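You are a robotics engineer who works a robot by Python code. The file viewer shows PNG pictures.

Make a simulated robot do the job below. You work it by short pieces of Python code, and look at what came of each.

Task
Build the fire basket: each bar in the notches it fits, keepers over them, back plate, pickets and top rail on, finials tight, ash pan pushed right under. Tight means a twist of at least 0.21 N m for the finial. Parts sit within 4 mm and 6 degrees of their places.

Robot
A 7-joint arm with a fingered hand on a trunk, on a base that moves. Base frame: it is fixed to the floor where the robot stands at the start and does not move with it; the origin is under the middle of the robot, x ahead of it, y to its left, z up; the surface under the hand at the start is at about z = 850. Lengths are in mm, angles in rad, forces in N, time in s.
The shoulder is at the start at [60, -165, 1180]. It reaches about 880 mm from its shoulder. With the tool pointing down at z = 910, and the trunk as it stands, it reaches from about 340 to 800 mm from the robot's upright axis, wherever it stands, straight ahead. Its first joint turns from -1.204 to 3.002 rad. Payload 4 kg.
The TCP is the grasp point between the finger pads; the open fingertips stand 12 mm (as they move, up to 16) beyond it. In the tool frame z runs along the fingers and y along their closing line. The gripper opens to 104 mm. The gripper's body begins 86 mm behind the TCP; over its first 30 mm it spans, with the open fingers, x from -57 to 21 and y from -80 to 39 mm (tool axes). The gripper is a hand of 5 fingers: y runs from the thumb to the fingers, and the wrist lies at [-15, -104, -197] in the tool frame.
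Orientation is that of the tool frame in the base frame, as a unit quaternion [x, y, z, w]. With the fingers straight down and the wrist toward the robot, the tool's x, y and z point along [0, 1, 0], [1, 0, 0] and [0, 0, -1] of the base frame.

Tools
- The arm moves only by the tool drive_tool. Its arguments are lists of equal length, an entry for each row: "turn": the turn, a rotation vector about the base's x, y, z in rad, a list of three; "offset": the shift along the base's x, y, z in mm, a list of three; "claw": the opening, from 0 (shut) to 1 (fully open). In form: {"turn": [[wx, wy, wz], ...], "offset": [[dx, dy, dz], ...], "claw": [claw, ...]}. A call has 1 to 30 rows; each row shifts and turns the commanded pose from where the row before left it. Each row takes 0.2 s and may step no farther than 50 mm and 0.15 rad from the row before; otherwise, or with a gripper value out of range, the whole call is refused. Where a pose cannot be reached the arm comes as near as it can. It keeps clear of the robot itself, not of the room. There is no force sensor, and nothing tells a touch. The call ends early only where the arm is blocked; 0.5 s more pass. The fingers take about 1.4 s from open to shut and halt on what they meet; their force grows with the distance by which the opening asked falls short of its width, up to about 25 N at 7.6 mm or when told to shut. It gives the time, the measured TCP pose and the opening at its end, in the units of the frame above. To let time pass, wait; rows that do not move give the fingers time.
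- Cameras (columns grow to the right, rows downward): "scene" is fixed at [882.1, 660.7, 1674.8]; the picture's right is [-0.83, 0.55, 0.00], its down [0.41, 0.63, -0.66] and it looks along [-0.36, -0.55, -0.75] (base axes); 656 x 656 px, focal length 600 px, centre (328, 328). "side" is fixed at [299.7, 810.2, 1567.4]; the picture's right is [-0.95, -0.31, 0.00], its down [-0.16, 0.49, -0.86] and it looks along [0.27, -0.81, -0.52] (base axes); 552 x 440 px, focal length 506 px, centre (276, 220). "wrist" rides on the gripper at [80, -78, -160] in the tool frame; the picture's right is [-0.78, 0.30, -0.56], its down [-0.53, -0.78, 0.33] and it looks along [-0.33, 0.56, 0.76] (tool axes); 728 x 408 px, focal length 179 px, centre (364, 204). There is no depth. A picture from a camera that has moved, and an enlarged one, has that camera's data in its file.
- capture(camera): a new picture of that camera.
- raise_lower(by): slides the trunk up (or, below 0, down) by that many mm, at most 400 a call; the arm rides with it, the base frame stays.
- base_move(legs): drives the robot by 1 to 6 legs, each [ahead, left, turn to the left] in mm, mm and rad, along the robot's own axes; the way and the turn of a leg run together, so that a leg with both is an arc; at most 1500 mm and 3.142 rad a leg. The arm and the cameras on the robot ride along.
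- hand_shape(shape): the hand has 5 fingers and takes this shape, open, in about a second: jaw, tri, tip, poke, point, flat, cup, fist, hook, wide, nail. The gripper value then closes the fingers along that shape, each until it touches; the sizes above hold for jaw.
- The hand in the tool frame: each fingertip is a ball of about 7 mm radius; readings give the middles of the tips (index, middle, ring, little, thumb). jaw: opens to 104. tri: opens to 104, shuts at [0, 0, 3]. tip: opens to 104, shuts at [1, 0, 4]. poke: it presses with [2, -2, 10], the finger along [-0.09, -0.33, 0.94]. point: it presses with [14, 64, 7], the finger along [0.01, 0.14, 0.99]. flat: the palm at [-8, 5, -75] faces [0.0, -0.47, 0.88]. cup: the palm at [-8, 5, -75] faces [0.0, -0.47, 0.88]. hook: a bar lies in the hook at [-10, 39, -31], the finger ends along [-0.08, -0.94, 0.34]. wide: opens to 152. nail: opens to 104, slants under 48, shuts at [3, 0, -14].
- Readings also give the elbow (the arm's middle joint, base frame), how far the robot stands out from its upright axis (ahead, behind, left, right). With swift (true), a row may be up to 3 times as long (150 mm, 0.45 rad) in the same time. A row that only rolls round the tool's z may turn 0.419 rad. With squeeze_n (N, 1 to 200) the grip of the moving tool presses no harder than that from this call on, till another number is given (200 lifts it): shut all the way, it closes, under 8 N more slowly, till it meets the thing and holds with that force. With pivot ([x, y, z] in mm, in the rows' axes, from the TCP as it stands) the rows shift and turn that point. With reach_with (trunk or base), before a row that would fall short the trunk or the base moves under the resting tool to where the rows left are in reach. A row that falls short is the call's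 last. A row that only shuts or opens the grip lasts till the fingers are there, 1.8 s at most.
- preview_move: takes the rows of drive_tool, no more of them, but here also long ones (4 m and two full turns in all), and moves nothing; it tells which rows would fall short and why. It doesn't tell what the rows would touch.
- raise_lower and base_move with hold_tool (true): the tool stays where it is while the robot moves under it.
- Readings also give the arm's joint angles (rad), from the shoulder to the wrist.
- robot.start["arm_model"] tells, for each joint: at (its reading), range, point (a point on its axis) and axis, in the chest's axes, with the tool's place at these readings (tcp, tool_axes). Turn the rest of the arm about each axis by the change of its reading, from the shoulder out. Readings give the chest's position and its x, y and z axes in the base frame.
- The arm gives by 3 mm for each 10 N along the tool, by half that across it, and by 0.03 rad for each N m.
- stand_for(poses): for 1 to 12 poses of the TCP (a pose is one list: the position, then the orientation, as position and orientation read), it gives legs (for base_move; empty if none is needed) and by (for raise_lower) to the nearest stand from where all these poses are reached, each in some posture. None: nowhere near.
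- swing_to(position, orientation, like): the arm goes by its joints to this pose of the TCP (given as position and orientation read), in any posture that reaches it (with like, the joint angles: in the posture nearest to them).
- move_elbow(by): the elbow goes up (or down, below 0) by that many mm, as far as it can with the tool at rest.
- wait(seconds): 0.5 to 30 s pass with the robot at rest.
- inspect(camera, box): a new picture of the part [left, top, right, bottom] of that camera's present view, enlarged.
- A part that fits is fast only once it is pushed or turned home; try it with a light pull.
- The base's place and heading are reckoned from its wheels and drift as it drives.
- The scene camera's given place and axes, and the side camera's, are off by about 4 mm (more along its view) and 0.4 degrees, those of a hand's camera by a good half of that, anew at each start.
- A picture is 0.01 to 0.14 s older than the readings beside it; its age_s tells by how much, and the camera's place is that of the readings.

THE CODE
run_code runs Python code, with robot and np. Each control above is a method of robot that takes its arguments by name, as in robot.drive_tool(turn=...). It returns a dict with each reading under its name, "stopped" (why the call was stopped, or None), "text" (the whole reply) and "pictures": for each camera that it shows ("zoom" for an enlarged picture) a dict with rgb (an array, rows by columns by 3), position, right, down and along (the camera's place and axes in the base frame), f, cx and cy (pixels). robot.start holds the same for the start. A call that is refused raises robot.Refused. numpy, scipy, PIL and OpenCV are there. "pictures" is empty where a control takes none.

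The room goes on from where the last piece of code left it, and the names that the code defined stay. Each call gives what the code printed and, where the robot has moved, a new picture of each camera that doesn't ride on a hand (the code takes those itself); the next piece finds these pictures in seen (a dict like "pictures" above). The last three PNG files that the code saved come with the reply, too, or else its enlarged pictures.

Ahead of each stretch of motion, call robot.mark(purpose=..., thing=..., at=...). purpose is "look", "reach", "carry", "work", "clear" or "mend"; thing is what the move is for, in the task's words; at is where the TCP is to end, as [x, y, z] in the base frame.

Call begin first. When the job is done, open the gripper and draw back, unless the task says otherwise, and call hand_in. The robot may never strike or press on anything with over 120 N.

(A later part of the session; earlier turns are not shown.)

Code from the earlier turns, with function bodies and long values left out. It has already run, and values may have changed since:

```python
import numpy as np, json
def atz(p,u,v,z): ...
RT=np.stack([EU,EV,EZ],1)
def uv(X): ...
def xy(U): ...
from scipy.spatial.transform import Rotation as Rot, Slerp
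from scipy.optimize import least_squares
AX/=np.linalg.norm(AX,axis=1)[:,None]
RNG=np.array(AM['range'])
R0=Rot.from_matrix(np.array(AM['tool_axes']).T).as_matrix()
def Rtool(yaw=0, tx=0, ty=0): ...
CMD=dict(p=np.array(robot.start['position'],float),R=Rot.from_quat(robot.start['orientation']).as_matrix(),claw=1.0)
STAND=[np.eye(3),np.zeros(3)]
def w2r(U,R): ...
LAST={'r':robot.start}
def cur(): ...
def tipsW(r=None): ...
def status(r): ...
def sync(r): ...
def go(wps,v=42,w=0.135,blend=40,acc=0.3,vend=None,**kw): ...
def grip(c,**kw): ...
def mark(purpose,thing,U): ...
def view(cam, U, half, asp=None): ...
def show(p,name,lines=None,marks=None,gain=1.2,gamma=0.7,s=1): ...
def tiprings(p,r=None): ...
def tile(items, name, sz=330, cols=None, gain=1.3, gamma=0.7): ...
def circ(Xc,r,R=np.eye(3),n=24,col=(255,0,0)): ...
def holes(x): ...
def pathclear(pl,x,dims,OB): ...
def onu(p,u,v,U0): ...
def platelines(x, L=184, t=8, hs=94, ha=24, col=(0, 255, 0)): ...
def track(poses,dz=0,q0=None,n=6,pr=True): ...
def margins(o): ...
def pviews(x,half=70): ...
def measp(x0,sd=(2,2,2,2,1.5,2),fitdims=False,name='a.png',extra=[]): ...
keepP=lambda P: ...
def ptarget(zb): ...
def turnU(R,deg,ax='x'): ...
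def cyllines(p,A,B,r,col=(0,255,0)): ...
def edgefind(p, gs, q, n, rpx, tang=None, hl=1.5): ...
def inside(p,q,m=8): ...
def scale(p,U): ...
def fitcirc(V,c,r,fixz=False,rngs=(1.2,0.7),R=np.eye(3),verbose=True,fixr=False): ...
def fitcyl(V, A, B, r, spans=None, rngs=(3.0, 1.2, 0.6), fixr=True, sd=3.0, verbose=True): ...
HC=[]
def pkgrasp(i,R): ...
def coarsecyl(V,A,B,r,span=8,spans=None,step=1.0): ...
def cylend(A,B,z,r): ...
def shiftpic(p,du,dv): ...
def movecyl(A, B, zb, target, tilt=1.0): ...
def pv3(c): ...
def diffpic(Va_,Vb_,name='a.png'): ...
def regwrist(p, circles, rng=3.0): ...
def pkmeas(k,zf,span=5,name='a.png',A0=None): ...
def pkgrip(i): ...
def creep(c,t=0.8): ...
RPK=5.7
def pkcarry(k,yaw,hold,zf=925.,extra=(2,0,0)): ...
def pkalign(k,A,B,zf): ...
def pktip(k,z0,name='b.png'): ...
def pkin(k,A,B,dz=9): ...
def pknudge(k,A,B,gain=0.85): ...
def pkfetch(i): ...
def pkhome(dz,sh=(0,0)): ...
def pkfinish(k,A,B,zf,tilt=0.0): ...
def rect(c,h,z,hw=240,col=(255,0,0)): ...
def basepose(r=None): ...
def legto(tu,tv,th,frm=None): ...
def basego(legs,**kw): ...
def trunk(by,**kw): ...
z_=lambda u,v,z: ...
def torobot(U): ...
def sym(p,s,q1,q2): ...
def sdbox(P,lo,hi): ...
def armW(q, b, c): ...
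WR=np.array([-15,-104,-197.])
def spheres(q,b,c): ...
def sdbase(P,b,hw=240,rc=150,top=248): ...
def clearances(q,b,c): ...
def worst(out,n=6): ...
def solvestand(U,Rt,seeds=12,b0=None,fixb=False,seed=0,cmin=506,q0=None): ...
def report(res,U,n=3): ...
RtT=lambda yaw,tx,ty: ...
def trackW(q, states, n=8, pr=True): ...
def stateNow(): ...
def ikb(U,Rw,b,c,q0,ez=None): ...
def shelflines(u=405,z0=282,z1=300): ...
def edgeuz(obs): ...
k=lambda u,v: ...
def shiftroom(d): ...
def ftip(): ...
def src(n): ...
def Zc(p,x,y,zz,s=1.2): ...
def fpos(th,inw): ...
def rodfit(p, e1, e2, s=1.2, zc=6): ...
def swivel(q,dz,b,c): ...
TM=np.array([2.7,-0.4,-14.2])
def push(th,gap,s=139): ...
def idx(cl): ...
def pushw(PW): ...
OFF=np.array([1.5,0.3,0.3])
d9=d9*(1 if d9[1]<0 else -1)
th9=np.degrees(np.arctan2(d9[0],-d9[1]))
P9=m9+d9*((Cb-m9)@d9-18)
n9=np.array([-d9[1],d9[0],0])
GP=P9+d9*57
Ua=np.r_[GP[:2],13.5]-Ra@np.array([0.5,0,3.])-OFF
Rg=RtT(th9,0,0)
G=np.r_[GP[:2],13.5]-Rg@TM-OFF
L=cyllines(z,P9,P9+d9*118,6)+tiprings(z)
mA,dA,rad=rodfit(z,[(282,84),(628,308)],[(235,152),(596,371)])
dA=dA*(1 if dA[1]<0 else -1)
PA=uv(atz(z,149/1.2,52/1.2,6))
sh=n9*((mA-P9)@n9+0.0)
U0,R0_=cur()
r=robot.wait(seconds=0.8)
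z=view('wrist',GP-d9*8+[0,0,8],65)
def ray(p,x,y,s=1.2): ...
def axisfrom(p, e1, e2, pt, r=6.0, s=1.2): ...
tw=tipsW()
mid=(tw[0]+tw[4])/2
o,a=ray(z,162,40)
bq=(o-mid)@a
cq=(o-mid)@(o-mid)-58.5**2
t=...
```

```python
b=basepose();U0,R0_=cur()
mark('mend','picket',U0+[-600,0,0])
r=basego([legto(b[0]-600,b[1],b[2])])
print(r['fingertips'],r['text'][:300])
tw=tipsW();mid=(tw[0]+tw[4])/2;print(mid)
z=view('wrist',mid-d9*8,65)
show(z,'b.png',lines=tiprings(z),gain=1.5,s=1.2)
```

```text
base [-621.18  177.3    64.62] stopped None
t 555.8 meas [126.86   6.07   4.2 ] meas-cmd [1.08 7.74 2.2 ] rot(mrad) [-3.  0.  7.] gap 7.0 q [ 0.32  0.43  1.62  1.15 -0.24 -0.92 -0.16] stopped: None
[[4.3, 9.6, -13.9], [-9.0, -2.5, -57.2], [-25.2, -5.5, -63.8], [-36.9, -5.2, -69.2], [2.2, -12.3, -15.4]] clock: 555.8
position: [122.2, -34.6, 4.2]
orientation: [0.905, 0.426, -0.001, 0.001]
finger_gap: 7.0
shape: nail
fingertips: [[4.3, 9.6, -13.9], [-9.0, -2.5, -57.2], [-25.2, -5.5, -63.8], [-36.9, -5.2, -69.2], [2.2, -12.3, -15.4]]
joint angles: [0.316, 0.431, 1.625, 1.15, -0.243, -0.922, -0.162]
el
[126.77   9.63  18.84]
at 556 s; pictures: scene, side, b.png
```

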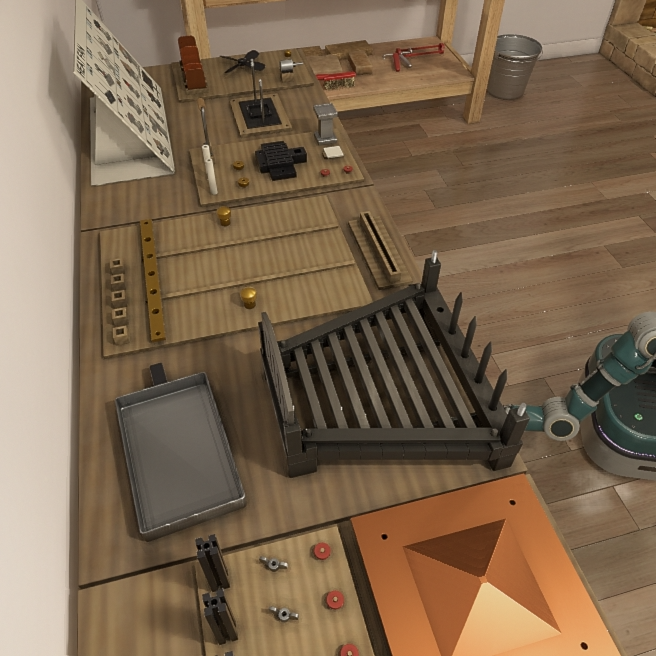

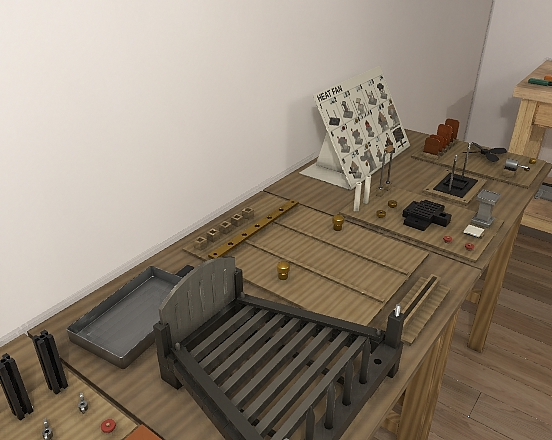

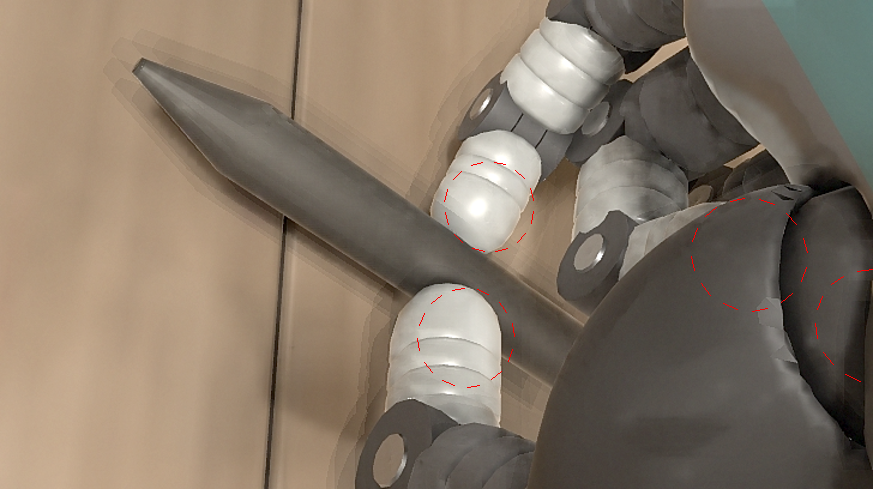

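```python
sync(LAST['r'])
s0=stateNow();U0,Rw0,b0,c0=s0;q0=np.array(LAST['r']['joint angles'])
print(AX[6]@R0)
def Rhor(psi):
    zt=np.array([np.cos(np.radians(psi)),np.sin(np.radians(psi)),0]);xt=np.array([0,0,1.]);return np.c_[xt,np.cross(zt,xt),zt]
TMh=np.array([3.3,-1.3,-14.6])
Rh=Rhor(-10);Uh=np.r_[HC[0][:2],990]-Rh@TMh;print(Uh,Uh+Rh@WR)
def local(U,Rw,bs,cs,b1,c1):
    # the pose that stands to base b1 as U,Rw stands to base bs
    D=Rot.from_euler('z',b1[2]-bs[2],degrees=True).as_matrix();return D@(U-[bs[0],bs[1],cs])+[b1[0],b1[1],c1],D@Rw
for bs,cs in [((-500,400,64.6),1330),((-480,300,64.6),1330),((-450,250,64.6),1330),((-450,350,45),1330),((-420,450,25),1330),((-450,450,64.6),1330)]:
    Ul,Rl=local(Uh,Rh,bs,cs,b0,c0);print(bs,Ul.round(0))
    Rm=Rot.from_rotvec(Rot.from_matrix(Rl@Rw0.T).as_rotvec()*0.2).as_matrix()@Rw0
    out=trackW(q0,[s0,(U0*0.8+Ul*0.2+[0,0,60],Rm,b0,c0),(Ul,Rl,b0,c0)],n=8)
```

```text
[-0.   0.6  0.8]
[267.25 272.67 986.7 ] [ 91.3 409.3 971.7]
(-500, 400, 64.6) [146.  50. 167.]
[131.  15.  97.] q [ 0.43  0.32  1.69  1.5  -0.15 -0.93 -0.06] err 0.0 jm 0.72 |q6| 0.92 elbow [-278.  224.  222.] {'upper-base': 0, 'elbow-base': 16, 'fore-base': 26, 'hand-floor': 59}
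[146.  50. 167.] q [0.61 0.11 1.69 1.29 0.45 0.43 0.52] err 0.0 jm 0.48 |q6| 0.03 elbow [-315.  308.  234.] {'upper-base': -18, 'elbow-base': -12, 'fore-base': -2, 'wrist-floor': 90}
(-480, 300, 64.6) [126. 150. 167.]
[127.  35.  97.] q [ 0.46  0.28  1.67  1.54 -0.18 -0.93 -0.04] err 0.0 jm 0.68 |q6| 0.92 elbow [-285.  239.  222.] {'upper-base': -5, 'elbow-base': 9, 'fore-base': 19, 'hand-floor': 59}
[126. 150. 167.] q [ 0.75 -0.04  1.69  1.29  0.29  0.59  0.57] err 0.0 jm 0.35 |q6| 0.06 elbow [-341.  365.  260.] {'upper-base': -16, 'elbow-base': -9, 'fore-base': 1, 'wrist-floor': 90}
(-450, 250, 64.6) [ 96. 200. 167.]
[121.  45.  97.] q [ 0.47  0.25  1.66  1.57 -0.2  -0.93 -0.04] err 0.0 jm 0.65 |q6| 0.92 elbow [-292.  248.  221.] {'upper-base': -10, 'elbow-base': 3, 'fore-base': 13, 'hand-floor': 59}
[ 96. 200. 167.] q [ 0.8  -0.15  1.69  1.33  0.25  0.67  0.58] err 0.0 jm 0.24 |q6| 0.02 elbow [-371.  392.  274.] {'upper-base': -20, 'elbow-base': -14, 'fore-base': -4, 'wrist-floor': 90}
(-450, 350, 45) [ 80. 345. 167.]
[118.  74.  97.] q [ 0.49  0.23  1.63  1.59 -0.18 -1.   -0.06] err 0.0 jm 0.63 |q6| 0.93 elbow [-294.  256.  222.] {'upper-base': -11, 'elbow-base': 2, 'fore-base': 12, 'hand-floor': 59}
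[ 80. 345. 167.] q [ 0.7  -0.31  1.42  1.34  0.32  0.59  0.56] err 0.0 jm 0.08 |q6| 0.08 elbow [-432.  389.  259.] {'elbow-base': -30, 'upper-base': -25, 'fore-base': -20, 'wrist-floor': 90}
(-420, 450, 25) [ 21. 479. 167.]
[106. 101.  97.] q [ 0.5   0.2   1.61  1.63 -0.16 -1.07 -0.08] err 0.0 jm 0.60 |q6| 0.94 elbow [-301.  265.  222.] {'upper-base': -15, 'elbow-base': -3, 'fore-base': 7, 'hand-floor': 58}
[ 21. 479. 167.] q [ 1.25 -0.35  2.3   1.37  1.81 -0.86 -1.58] err 0.0 jm 0.03 |q6| 0.44 elbow [-409.  478.  396.] {'upper-base': -31, 'elbow-base': -31, 'fore-base': -21, 'wrist-floor': 90}
(-450, 450, 64.6) [ 96.   0. 167.]
[121.   5.  97.] q [ 0.41  0.31  1.71  1.53 -0.12 -0.95 -0.08] err 0.0 jm 0.71 |q6| 0.92 elbow [-283.  219.  218.] {'upper-base': -5, 'elbow-base': 10, 'fore-base': 20, 'hand-floor': 59}
[ 96.   0. 167.] q [0.5  0.02 1.73 1.48 0.62 0.3  0.46] err 0.0 jm 0.42 |q6| 0.07 elbow [-354.  293.  211.] {'upper-base': -49, 'elbow-base': -46, 'fore-base': -36, 'wrist-floor': 90}
at 556 s; pictures: none, as the robot has not moved
```

```python
def stand2(U,Rw,qs,bs,cs,wq=8):
    def f(y):
        q=y[:7];P,Rq,pts=armW(q,y[7:10],y[10]);jm=np.minimum(q-RNG[:,0],RNG[:,1]-q)
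        return np.r_[(P-U)*3,Rot.from_matrix(Rq@Rw.T).as_rotvec()*600,np.maximum(0.55-jm,0)*80,max(0.85-abs(q[5]),0)*80,(q-q0)*wq,(y[7:10]-bs)*[0.02,0.02,0.15],(y[10]-cs)*0.02]
    s=least_squares(f,np.r_[qs,bs,cs],x_scale=np.r_[np.ones(7)*.01,3,3,.5,3]);return s.cost,s.x
for qs in([0.6,0.3,1.5,1.3,0.4,0.9,0.5],[0.6,0.5,0.3,1.3,1.0,0.9,1.0],[0.4,0.5,1.6,1.4,-1.5,-0.9,1.5],[0.4,0.5,1.6,1.4,1.5,-0.9,-1.5],[0.5,0.3,0,1.5,-1.5,-0.9,2.0]):
    c_,y=stand2(Uh,Rh,qs,np.array([-420,230,50.]),1330);P,Rq,pts=armW(y[:7],y[7:10],y[10]);print('%.0f'%c_,y[:7].round(2),y[7:].round(0),'sh',pts[1].round(0),'elbow',pts[3].round(0))
```

```text
112 [ 0.92  0.68  2.02  1.97  0.29 -0.84  0.24] [-370.  690.   61. 1082.] sh [-198.  663. 1083.] elbow [ 96. 726. 923.]
141 [0.85 0.15 1.64 0.92 0.27 0.83 0.5 ] [-543.  222.   66. 1315.] sh [-369.  209. 1315.] elbow [-204.  410. 1096.]
112 [ 0.92  0.68  2.02  1.97  0.29 -0.84  0.24] [-370.  690.   61. 1082.] sh [-198.  663. 1083.] elbow [ 96. 726. 923.]
112 [ 0.92  0.68  2.02  1.97  0.29 -0.84  0.24] [-370.  690.   61. 1082.] sh [-198.  663. 1083.] elbow [ 96. 726. 923.]
112 [ 0.92  0.68  2.02  1.97  0.29 -0.84  0.24] [-370.  690.   61. 1082.] sh [-198.  663. 1083.] elbow [ 96. 726. 923.]
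at 556 s; pictures: none, as the robot has not moved
```

```python
cF=c0+650
Upre=np.array([150.,250.,1000.])
for qs in([0.85,0.3,1.64,0.9,0.27,0.9,0.5],[0.85,0.5,1.3,0.9,0.5,0.9,0.5],[0.85,0.2,2.0,0.9,0.0,0.9,0.5]):
    q1=ikb(Upre,Rh,b0,cF,np.array(qs));print(q1.round(2),armW(q1,b0,cF)[2][3].round(0))
    trackW(q1,[(Upre,Rh,b0,cF),(Uh,Rh,b0,cF),(Uh+[0,-35,-40],Rh,b0,cF),(Uh+[0,35,-40],Rh,b0,cF)],n=2)
q1=ikb(Upre,Rh,b0,cF,np.array([0.85,0.3,1.64,0.9,0.27,0.9,0.5]))
for f in np.linspace(0,1,9):
    q=q0+(q1-q0)*f;o,P,Rq=clearances(q,b0,c0+250);print(P.round(0),'x up %.2f'%Rq[2,0],Rq[:,1].round(2),worst(o,3))
```

```text
[ 1.18 -0.13  1.61  1.5   0.2   0.56  0.22] [-337.  453. 1030.]
[267. 273. 987.] q [1.18 0.27 1.58 0.8  0.17 0.86 0.25] err 0.0 jm 0.44 |q6| 0.68 elbow [-221.  382. 1038.] {'hand-slab': 86, 'wrist-slab': 117, 'hand-apron': 124, 'fore-slab': 131}
[267. 238. 947.] q [1.09 0.3  1.6  0.8  0.19 0.82 0.32] err 0.0 jm 0.68 |q6| 0.82 elbow [-219.  364. 1013.] {'hand-slab': 49, 'hand-apron': 90, 'wrist-slab': 94, 'fore-slab': 108}
[267. 308. 947.] q [1.13 0.37 1.57 0.46 0.17 1.09 0.33] err 0.0 jm 0.43 |q6| 0.94 elbow [-200.  352. 1029.] {'hand-slab': 49, 'hand-apron': 90, 'wrist-slab': 94, 'fore-slab': 108}
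[ 1.08 -0.13  1.49  1.5   0.45  0.6   0.04] [-342.  441. 1002.]
[267. 273. 987.] q [1.11 0.27 1.42 0.8  0.41 0.89 0.15] err 0.0 jm 0.45 |q6| 0.71 elbow [-224.  373. 1019.] {'hand-slab': 86, 'wrist-slab': 117, 'hand-apron': 124, 'fore-slab': 131}
[267. 238. 947.] q [1.02 0.3  1.45 0.8  0.43 0.85 0.22] err 0.0 jm 0.69 |q6| 0.85 elbow [-222.  354.  995.] {'hand-slab': 49, 'hand-apron': 90, 'wrist-slab': 94, 'fore-slab': 108}
[267. 308. 947.] q [1.08 0.37 1.4  0.46 0.39 1.1  0.28] err 0.0 jm 0.43 |q6| 0.96 elbow [-201.  347. 1019.] {'hand-slab': 49, 'hand-apron': 90, 'wrist-slab': 94, 'fore-slab': 108}
[ 1.27 -0.12  1.73  1.5  -0.06  0.56  0.41] [-329.  461. 1058.]
[267. 273. 987.] q [ 1.26  0.27  1.74  0.8  -0.07  0.86  0.35] err 0.0 jm 0.45 |q6| 0.68 elbow [-217.  387. 1058.] {'hand-slab': 86, 'wrist-slab': 117, 'hand-apron': 124, 'fore-slab': 131}
[267. 238. 947.] q [ 1.17  0.31  1.75  0.8  -0.05  0.82  0.42] err 0.0 jm 0.69 |q6| 0.82 elbow [-213.  370. 1032.] {'hand-slab': 49, 'hand-apron': 90, 'wrist-slab': 94, 'fore-slab': 108}
[267. 308. 947.] q [ 1.18  0.37  1.76  0.46 -0.05  1.09  0.38] err 0.0 jm 0.43 |q6| 0.94 elbow [-197.  356. 1040.] {'hand-slab': 49, 'hand-apron': 90, 'wrist-slab': 94, 'fore-slab': 108}
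[125.   5. 257.] x up -0.00 [ 0.93 -0.36  0.  ] {'hand-legR': 136, 'hand-strR': 153, 'elbow-base': 187}
[162.  62. 276.] x up 0.17 [ 0.89 -0.42  0.17] {'hand-legR': 167, 'elbow-base': 185, 'hand-strR': 186}
[191. 114. 308.] x up 0.35 [ 0.81 -0.51  0.3 ] {'elbow-base': 191, 'upper-base': 199, 'fore-base': 201}
[211. 158. 352.] x up 0.53 [ 0.68 -0.63  0.38] {'elbow-base': 205, 'upper-base': 213, 'fore-base': 215}
[221. 194. 403.] x up 0.69 [ 0.53 -0.74  0.41] {'elbow-base': 225, 'cam-legL': 225, 'upper-base': 233}
[219. 219. 456.] x up 0.82 [ 0.35 -0.85  0.38] {'cam-legL': 214, 'cam-apron': 240, 'hand-legL': 245}
[206. 236. 509.] x up 0.92 [ 0.17 -0.94  0.29] {'cam-legL': 213, 'hand-apron': 228, 'cam-apron': 228}
[183. 245. 558.] x up 0.98 [-0.01 -0.99  0.16] {'hand-apron': 216, 'hand-legL': 222, 'cam-legL': 222}
[150. 250. 600.] x up 1.00 [-0.17 -0.98  0.  ] {'hand-apron': 217, 'wrist-legL': 223, 'hand-legL': 225}
at 556 s; pictures: none, as the robot has not moved
```

```python
mark('carry','picket',Upre)
r=trunk(250)
cN=r['chest position'][2]
Us=Upre+[0,0,cN-cF]
p_,R_=w2r(Us,RT@Rh)
r=robot.swing_to(position=[float(a) for a in p_],orientation=[float(a) for a in Rot.from_matrix(R_).as_quat()],like=[float(a) for a in q1])
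LAST['r']=r;CMD['p']=p_;CMD['R']=R_;status(r);print(r['fingertips'],r['chest position'])
tw=tipsW();mid=(tw[0]+tw[4])/2;print(mid)
z=view('wrist',mid+[0,0,8],65)
show(z,'b.png',lines=tiprings(z)+cyllines(z,mid+[0,0,58.5],mid-[0,0,59.5],6),gain=1.5,s=1.2)
```

```text
trunk moved 250.0 chest [-528.9, 364.8, 758.1] stopped None
t 559.4 meas [127.52   5.03 252.4 ] meas-cmd [ 0.67 -1.04 -1.8 ] rot(mrad) [ 0.  3. -0.] gap 6.9 q [ 0.32  0.43  1.63  1.15 -0.24 -0.92 -0.16] stopped: None
t 562.9 meas [150.56 249.46 598.  ] meas-cmd [ 0.56 -0.54 -0.2 ] rot(mrad) [-4.  3. -3.] gap 6.7 q [ 1.57 -0.03  2.11  1.52 -0.83  0.7   0.93] stopped: None
[[3.9, 9.5, -12.3], [-9.0, -2.5, -57.2], [-25.2, -5.5, -63.8], [-36.9, -5.2, -69.2], [2.2, -12.3, -15.4]] [-528.1, 366.5, 758.7]
[137.19 253.3  601.07]
at 563 s; pictures: scene, side, b.png
```

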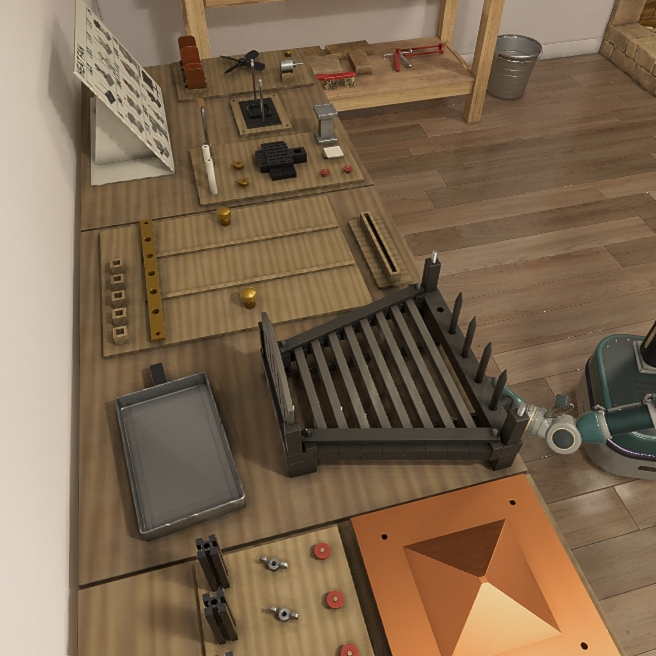

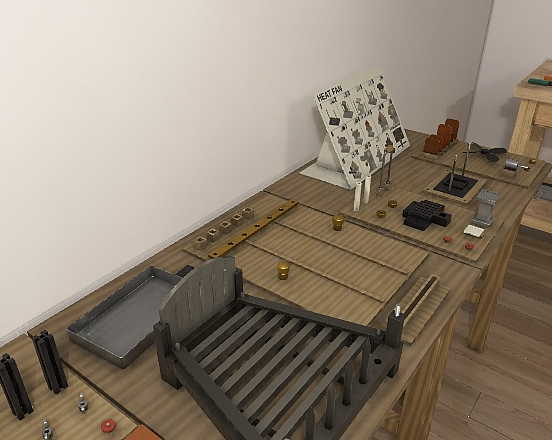

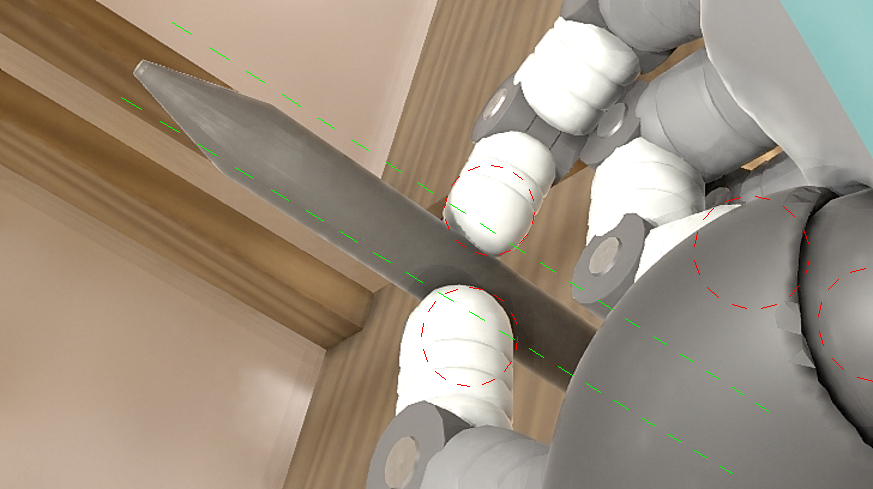

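```python
mark('carry','picket',Upre)
r=trunk(400)
r=robot.wait(seconds=0.5);LAST['r']=r
tw=tipsW();mid=(tw[0]+tw[4])/2;print(mid,r['elbow'])
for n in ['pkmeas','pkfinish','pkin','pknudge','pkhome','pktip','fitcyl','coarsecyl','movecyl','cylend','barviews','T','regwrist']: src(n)
V=[view('scene',mid+[0,25,0],110),view('side',mid+[0,25,0],110)]
tile([(p,mid+[0,25,0],100,tiprings(p)+cyllines(p,mid+[0,0,58.5],mid-[0,0,59.5],6)) for p in V],'a.png',sz=520)
```

```text
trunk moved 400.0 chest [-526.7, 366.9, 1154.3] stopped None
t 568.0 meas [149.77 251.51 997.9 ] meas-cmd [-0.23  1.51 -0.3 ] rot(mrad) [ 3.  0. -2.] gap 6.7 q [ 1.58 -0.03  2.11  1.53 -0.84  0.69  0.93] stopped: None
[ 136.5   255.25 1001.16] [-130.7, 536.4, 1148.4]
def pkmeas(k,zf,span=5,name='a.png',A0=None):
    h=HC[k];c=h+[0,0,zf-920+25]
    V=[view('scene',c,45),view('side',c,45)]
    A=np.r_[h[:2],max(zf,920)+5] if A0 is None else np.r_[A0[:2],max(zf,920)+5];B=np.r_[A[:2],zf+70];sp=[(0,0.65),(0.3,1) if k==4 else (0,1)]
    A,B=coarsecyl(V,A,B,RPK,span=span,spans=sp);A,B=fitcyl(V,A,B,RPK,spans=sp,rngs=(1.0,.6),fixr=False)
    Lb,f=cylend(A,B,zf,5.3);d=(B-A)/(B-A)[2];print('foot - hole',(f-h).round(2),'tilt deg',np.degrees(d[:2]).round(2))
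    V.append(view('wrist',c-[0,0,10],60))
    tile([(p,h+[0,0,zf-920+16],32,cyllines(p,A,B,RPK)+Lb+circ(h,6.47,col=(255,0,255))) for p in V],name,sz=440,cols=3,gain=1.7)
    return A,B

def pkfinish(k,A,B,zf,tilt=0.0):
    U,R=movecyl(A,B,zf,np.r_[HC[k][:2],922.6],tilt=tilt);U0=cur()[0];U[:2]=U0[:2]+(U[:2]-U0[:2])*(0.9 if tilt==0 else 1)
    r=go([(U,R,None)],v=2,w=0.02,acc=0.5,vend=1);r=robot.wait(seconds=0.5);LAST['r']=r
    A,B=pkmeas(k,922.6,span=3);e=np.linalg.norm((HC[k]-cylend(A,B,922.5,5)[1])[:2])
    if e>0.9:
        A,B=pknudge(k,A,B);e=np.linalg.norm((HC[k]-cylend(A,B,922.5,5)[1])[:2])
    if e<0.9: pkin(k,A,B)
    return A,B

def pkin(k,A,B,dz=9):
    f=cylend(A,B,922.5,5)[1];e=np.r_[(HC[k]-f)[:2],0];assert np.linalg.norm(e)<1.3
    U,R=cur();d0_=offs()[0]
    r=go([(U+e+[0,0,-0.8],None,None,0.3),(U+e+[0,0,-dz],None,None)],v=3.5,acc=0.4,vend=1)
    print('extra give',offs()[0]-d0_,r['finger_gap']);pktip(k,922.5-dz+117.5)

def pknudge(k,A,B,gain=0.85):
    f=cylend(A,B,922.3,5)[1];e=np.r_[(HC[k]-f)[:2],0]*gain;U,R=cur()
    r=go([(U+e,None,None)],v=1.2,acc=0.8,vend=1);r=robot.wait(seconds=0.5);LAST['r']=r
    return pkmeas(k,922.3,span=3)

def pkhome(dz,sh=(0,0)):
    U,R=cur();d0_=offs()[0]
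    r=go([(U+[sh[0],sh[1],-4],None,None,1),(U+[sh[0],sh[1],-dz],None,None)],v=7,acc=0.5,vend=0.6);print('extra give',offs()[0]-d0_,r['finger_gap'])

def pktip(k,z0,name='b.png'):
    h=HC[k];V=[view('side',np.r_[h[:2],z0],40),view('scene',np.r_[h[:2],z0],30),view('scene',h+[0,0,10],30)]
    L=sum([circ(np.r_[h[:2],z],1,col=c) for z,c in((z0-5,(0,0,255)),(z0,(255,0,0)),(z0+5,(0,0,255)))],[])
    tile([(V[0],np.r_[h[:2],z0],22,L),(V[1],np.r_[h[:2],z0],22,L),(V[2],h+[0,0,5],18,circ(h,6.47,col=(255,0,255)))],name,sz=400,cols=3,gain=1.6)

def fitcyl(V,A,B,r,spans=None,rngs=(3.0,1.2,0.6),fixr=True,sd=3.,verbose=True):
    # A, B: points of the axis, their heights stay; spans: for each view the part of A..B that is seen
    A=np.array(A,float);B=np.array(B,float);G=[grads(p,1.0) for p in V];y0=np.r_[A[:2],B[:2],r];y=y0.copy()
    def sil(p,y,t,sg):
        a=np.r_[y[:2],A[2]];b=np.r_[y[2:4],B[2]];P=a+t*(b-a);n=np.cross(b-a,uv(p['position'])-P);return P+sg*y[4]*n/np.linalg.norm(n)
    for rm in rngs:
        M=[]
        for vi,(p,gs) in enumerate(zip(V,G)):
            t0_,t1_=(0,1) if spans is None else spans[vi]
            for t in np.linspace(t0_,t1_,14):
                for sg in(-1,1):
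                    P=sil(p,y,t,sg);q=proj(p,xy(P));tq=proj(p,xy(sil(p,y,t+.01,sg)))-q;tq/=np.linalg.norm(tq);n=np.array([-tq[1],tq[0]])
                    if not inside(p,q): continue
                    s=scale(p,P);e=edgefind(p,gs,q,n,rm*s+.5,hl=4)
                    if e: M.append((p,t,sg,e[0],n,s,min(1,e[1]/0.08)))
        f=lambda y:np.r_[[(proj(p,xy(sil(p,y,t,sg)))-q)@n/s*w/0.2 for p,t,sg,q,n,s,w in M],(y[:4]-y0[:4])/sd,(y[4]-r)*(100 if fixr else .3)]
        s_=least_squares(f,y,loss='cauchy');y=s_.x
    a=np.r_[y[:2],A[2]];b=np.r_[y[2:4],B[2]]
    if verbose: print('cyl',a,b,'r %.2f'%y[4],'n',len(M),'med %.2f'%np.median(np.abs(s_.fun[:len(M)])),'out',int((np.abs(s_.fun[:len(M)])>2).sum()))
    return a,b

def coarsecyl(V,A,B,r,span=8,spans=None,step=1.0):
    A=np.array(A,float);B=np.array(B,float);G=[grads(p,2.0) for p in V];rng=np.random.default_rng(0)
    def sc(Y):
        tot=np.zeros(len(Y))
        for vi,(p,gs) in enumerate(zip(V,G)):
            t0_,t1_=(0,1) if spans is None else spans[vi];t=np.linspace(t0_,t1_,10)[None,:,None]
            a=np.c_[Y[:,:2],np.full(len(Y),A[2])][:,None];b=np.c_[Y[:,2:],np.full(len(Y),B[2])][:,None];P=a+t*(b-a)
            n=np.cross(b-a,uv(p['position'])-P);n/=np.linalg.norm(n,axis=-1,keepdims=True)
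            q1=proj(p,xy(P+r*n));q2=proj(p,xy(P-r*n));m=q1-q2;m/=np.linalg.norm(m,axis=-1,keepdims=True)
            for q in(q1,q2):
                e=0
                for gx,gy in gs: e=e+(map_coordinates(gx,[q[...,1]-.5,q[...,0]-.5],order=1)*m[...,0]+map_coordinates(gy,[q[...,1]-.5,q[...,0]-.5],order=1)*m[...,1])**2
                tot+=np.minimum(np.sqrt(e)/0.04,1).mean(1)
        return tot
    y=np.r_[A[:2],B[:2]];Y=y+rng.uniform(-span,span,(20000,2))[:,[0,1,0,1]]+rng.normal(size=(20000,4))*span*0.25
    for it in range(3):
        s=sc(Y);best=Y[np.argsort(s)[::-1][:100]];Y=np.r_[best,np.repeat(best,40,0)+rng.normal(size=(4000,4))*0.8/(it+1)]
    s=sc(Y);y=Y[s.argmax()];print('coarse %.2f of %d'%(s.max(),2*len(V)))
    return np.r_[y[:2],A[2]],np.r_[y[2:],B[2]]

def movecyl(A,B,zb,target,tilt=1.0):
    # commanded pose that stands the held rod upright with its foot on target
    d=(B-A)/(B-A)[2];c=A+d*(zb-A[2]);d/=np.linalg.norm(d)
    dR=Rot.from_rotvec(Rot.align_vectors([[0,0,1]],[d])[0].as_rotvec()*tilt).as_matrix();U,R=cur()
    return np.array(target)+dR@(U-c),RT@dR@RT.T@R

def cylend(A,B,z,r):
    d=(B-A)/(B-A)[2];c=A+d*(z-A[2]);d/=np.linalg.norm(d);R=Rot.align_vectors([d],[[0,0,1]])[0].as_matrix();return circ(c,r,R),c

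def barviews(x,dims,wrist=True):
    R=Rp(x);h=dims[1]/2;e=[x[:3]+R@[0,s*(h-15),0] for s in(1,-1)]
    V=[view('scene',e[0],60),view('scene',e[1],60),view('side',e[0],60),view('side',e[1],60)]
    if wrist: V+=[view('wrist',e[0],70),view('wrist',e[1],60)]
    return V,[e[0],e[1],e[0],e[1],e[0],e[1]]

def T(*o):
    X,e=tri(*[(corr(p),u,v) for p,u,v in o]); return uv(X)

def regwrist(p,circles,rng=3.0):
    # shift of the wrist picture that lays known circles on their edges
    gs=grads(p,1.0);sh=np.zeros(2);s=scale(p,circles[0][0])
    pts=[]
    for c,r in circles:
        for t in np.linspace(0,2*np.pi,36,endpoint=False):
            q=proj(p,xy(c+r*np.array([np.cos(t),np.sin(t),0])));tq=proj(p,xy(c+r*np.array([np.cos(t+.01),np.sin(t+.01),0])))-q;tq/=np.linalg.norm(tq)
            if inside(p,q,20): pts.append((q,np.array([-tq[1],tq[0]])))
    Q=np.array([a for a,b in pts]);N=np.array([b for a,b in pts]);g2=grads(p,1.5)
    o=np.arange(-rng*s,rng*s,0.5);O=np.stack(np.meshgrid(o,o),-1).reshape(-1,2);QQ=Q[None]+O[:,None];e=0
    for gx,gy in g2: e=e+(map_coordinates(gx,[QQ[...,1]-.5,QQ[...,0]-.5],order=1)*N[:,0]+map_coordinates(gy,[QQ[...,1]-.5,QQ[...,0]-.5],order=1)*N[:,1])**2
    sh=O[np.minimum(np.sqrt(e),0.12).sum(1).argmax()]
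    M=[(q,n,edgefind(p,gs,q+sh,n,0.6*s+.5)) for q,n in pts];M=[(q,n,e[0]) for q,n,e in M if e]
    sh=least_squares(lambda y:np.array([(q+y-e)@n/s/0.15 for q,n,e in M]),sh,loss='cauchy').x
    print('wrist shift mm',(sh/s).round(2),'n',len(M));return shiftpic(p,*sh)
at 568 s; pictures: scene, side, a.png
```

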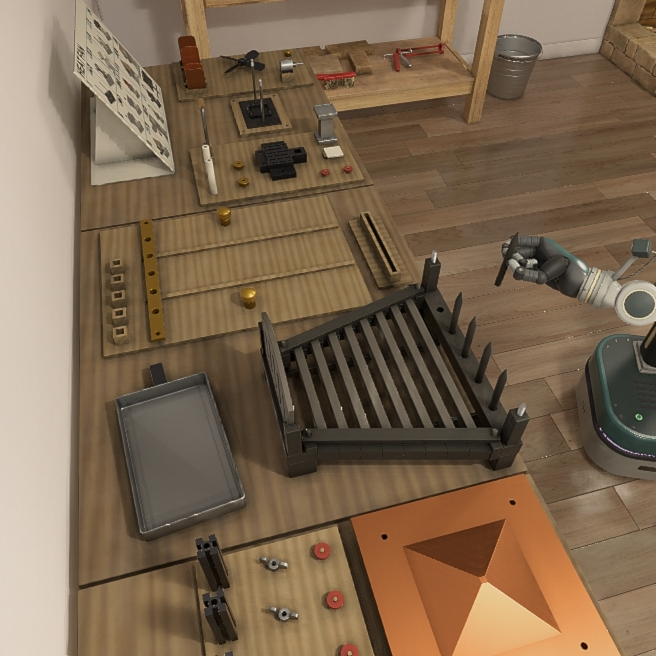

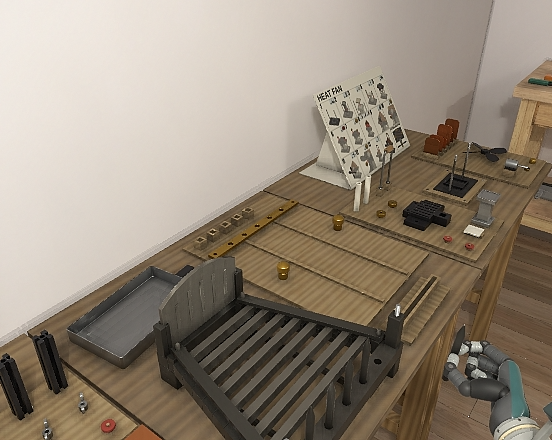

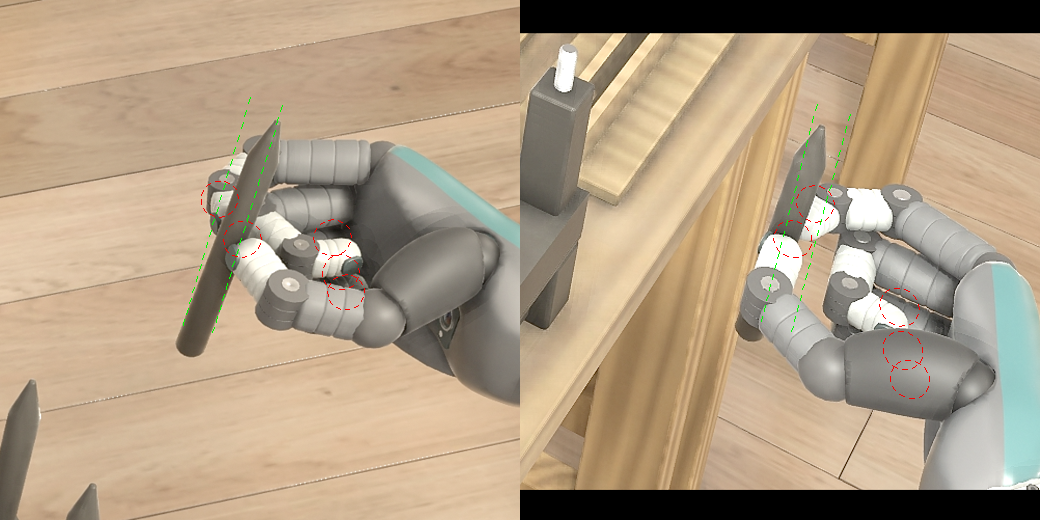

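```python
c=mid+[2,7,0]
V=[view('scene',c,65),view('side',c,65)]
A=np.r_[c[:2],948];B=np.r_[c[:2],1038]
sp=[(0,1),(0.62,1)]
A,B=coarsecyl(V,A,B,RPK,span=6,spans=sp);A,B=fitcyl(V,A,B,RPK,spans=sp,rngs=(1.0,.6),fixr=True)
dv=(B-A)/(B-A)[2];print('tilt',np.degrees(dv[:2]),RPK)
zf=941.5
Lb,f=cylend(A,B,zf,5.3);Lt,ft=cylend(A,B,zf+117.5,1.3)
tile([(p,c,66,cyllines(p,A,B,RPK)+Lb+Lt) for p in V],'a.png',sz=600,gain=1.5)
```

```text
coarse 4.00 of 4
cyl [144.06 264.16 948.  ] [ 138.28  265.51 1038.  ] r 5.79 n 55 med 0.24 out 2
tilt [-3.68  0.86] 5.7
at 568 s; pictures: a.png
```

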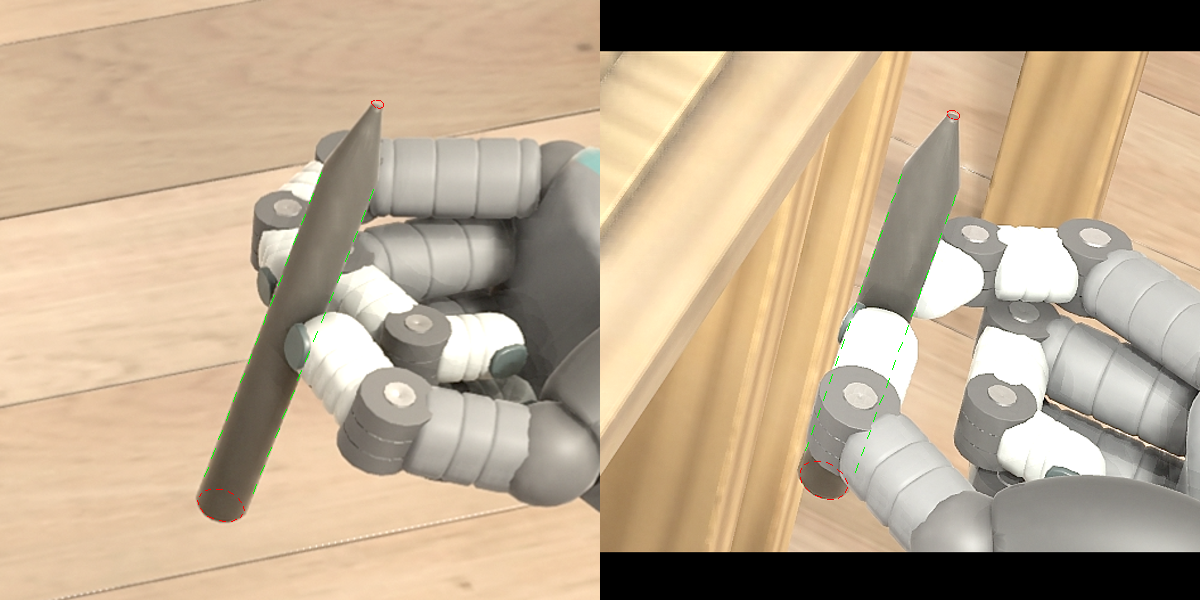

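```python
gt=A+dv*(mid[2]-A[2]);sh_=np.r_[(gt-mid)[:2],0];print(sh_)
STAND[1]=xy(sh_)-xy(np.zeros(3))
print(cur()[0],tipsW()[[0,4]].mean(0))
U,R=movecyl(A,B,941.5,np.r_[HC[0][:2],926.0])
print(U,(RT.T@R).round(3))
s0=stateNow();q0=np.array(LAST['r']['joint angles'])
trackW(q0,[s0,(U,RT.T@R,s0[2],s0[3]),(U-[0,0,30],RT.T@R,s0[2],s0[3])],n=3)
mark('carry','picket',U-[0,0,26])
r=go([(U+[-22,-2,8],R,None,14),(U,R,None)],v=24)
r=robot.wait(seconds=0.5);LAST['r']=r
def pkm(zf,span=5,A0=None):
    h=HC[0];c=h+[0,0,zf-920+55]
    V=[view('scene',c,62),view('side',c,70)]
    A=np.r_[h[:2],max(zf,920)+5];B=np.r_[A[:2],zf+97];sp=[(0,1),(0.62,1)]
    A,B=coarsecyl(V,A,B,RPK,span=span,spans=sp);A,B=fitcyl(V,A,B,RPK,spans=sp,rngs=(1.0,.6),fixr=False)
    Lb,f=cylend(A,B,zf,5.3);Lt,ft=cylend(A,B,zf+117.5,1.3);d=(B-A)/(B-A)[2];print('foot - hole',(f-h).round(2),'tilt deg',np.degrees(d[:2]).round(2))
    L=lambda p:cyllines(p,A,B,RPK)+Lb+Lt+circ(h,6.47,col=(255,0,255))
    tile([(p,c,68,L(p)) for p in V],'a.png',sz=560,gain=1.5)
    V2=[view('scene',h+[0,0,4],20),view('side',h+[0,0,4],20)]
    tile([(p,h+[0,0,zf-920],20,L(p)) for p in V2],'b.png',sz=480,gain=1.9)
    return A,B
A,B=pkm(926)
```

```text
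[4.14 9.71 0.  ]
[154.14 259.71 998.2 ] [ 140.65  264.96 1001.16]
[266.37 271.28 981.89] [[ 0.06 -0.17  0.98]
 [-0.01 -0.98 -0.17]
 [ 1.   -0.   -0.07]]
[266. 271. 982.] q [ 1.53  0.34  2.22  0.91 -0.79  0.88  0.6 ] err 0.0 jm 0.35 |q6| 0.75 elbow [-193.  398. 1130.] {'hand-slab': 87, 'wrist-slab': 124, 'hand-apron': 126, 'fore-slab': 138}
[266. 271. 952.] q [ 1.45  0.36  2.25  0.83 -0.77  0.91  0.61] err 0.0 jm 0.32 |q6| 0.89 elbow [-189.  390. 1107.] {'hand-slab': 59, 'hand-apron': 100, 'wrist-slab': 105, 'fore-slab': 119}
t 571.5 meas [265.33 271.82 983.5 ] meas-cmd [-1.05  0.53  1.61] rot(mrad) [2. 1. 5.] gap 6.7 q [ 1.54  0.31  2.19  0.97 -0.79  0.85  0.62] stopped: None
coarse 3.99 of 4
cyl [251.83 282.06 931.  ] [ 252.53  275.44 1023.  ] r 5.83 n 54 med 0.35 out 5
foot - hole [-1.31  5.93  6.14] tilt deg [ 0.44 -4.12]
at 572 s; pictures: scene, side, a.png, b.png
```

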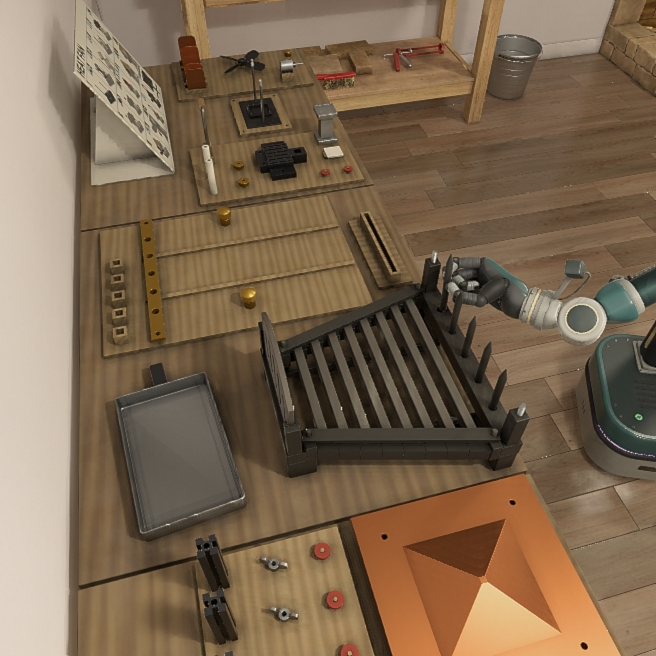

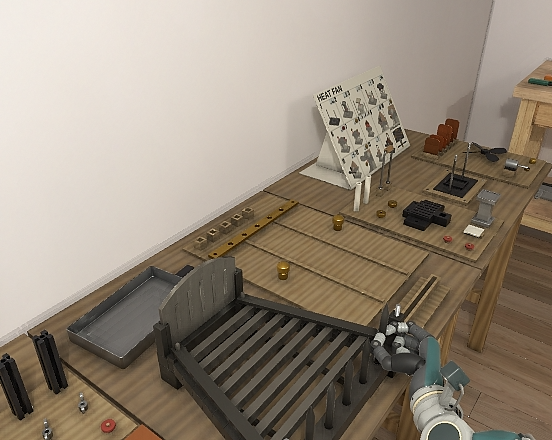

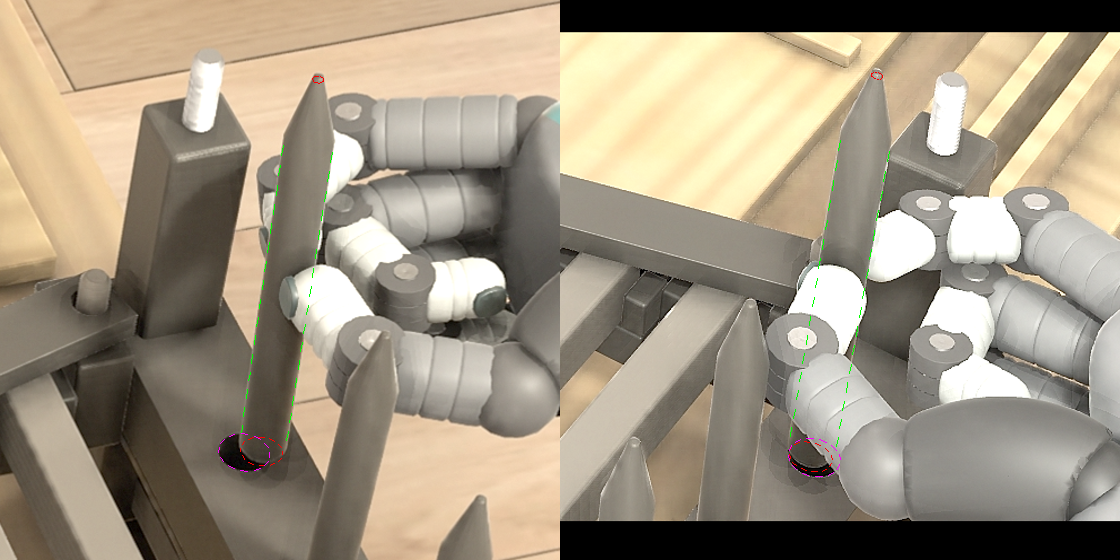

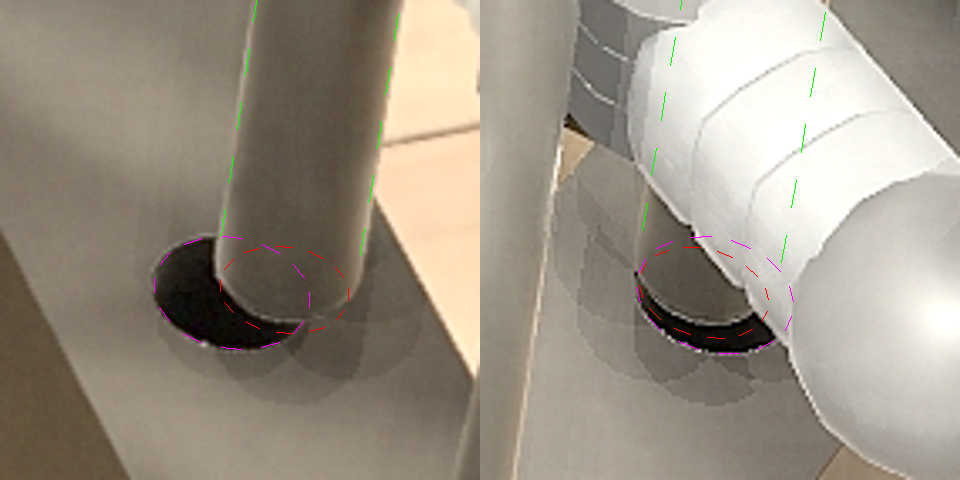

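```python
r=LAST['r'];print(r['fingertips'],r['finger_gap'])
zprev=z
tw=tipsW();mid=(tw[0]+tw[4])/2
z=view('wrist',mid+[0,0,8],65)
print(z['cx'],z['cy'],zprev['cx'],zprev['cy'])
zs=shiftpic(zprev,0,0)
from PIL import Image
a=np.asarray(zprev['rgb']).astype(float);b_=np.asarray(z['rgb']).astype(float)
import cv2
Mx=np.float32([[1,0,z['cx']-zprev['cx']],[0,1,z['cy']-zprev['cy']]]);a2=cv2.warpAffine(a,Mx,(a.shape[1],a.shape[0]))
Image.fromarray(np.vstack([a2,b_]).clip(0,255).astype(np.uint8)).save('a.png')
show(z,'b.png',lines=cyllines(z,A,B,6),gain=1.3,s=1.2)
```

```text
[[4.5, 9.8, -13.5], [-9.0, -2.5, -57.2], [-25.2, -5.5, -63.8], [-36.9, -5.2, -69.2], [4.4, -11.0, -15.1]] 6.7
374.7 80.9 369.4 70.9
at 572 s; pictures: a.png, b.png
```

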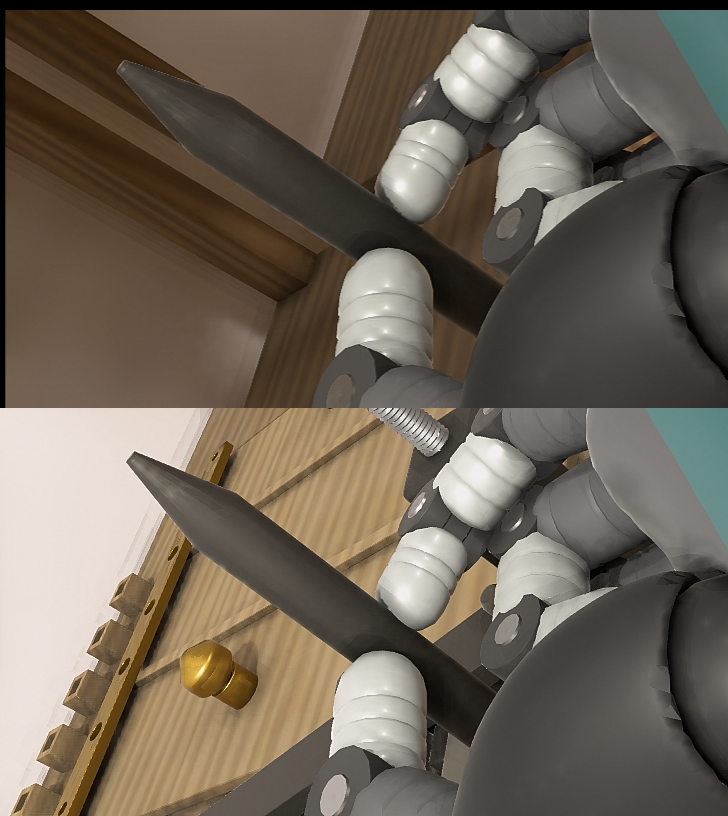

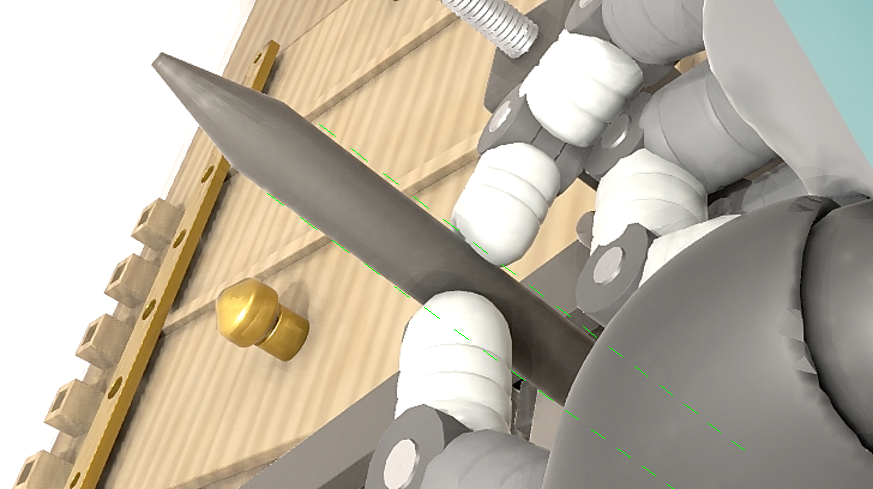

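```python
U,R=movecyl(A,B,927.6,np.r_[HC[0][:2],922.8],tilt=0.9)
r=go([(U,R,None)],v=3,w=0.025,acc=0.5,vend=1);r=robot.wait(seconds=0.5);LAST['r']=r;status(r);print(r['fingertips'])
A,B=pkm(922.8)
```

```text
t 573.3 meas [266.37 269.64 978.4 ] meas-cmd [-0.92  0.64  0.61] rot(mrad) [-3.  1.  3.] gap 6.6 q [ 1.5   0.31  2.18  0.95 -0.8   0.88  0.62] stopped: None
t 573.8 meas [266.28 269.92 978.6 ] meas-cmd [-1.02  0.92  0.81] rot(mrad) [-1. -0.  1.] gap 6.6 q [ 1.5   0.31  2.18  0.95 -0.8   0.88  0.62] stopped: None
[[4.5, 9.8, -13.5], [-9.0, -2.5, -57.2], [-25.2, -5.5, -63.8], [-36.9, -5.2, -69.2], [2.4, -11.8, -15.2]]
coarse 4.00 of 4
cyl [250.08 272.03 927.8 ] [ 253.65  278.66 1019.8 ] r 5.86 n 52 med 0.53 out 6
foot - hole [-3.21 -4.82  2.94] tilt deg [2.22 4.13]
at 574 s; pictures: scene, side, a.png, b.png
```

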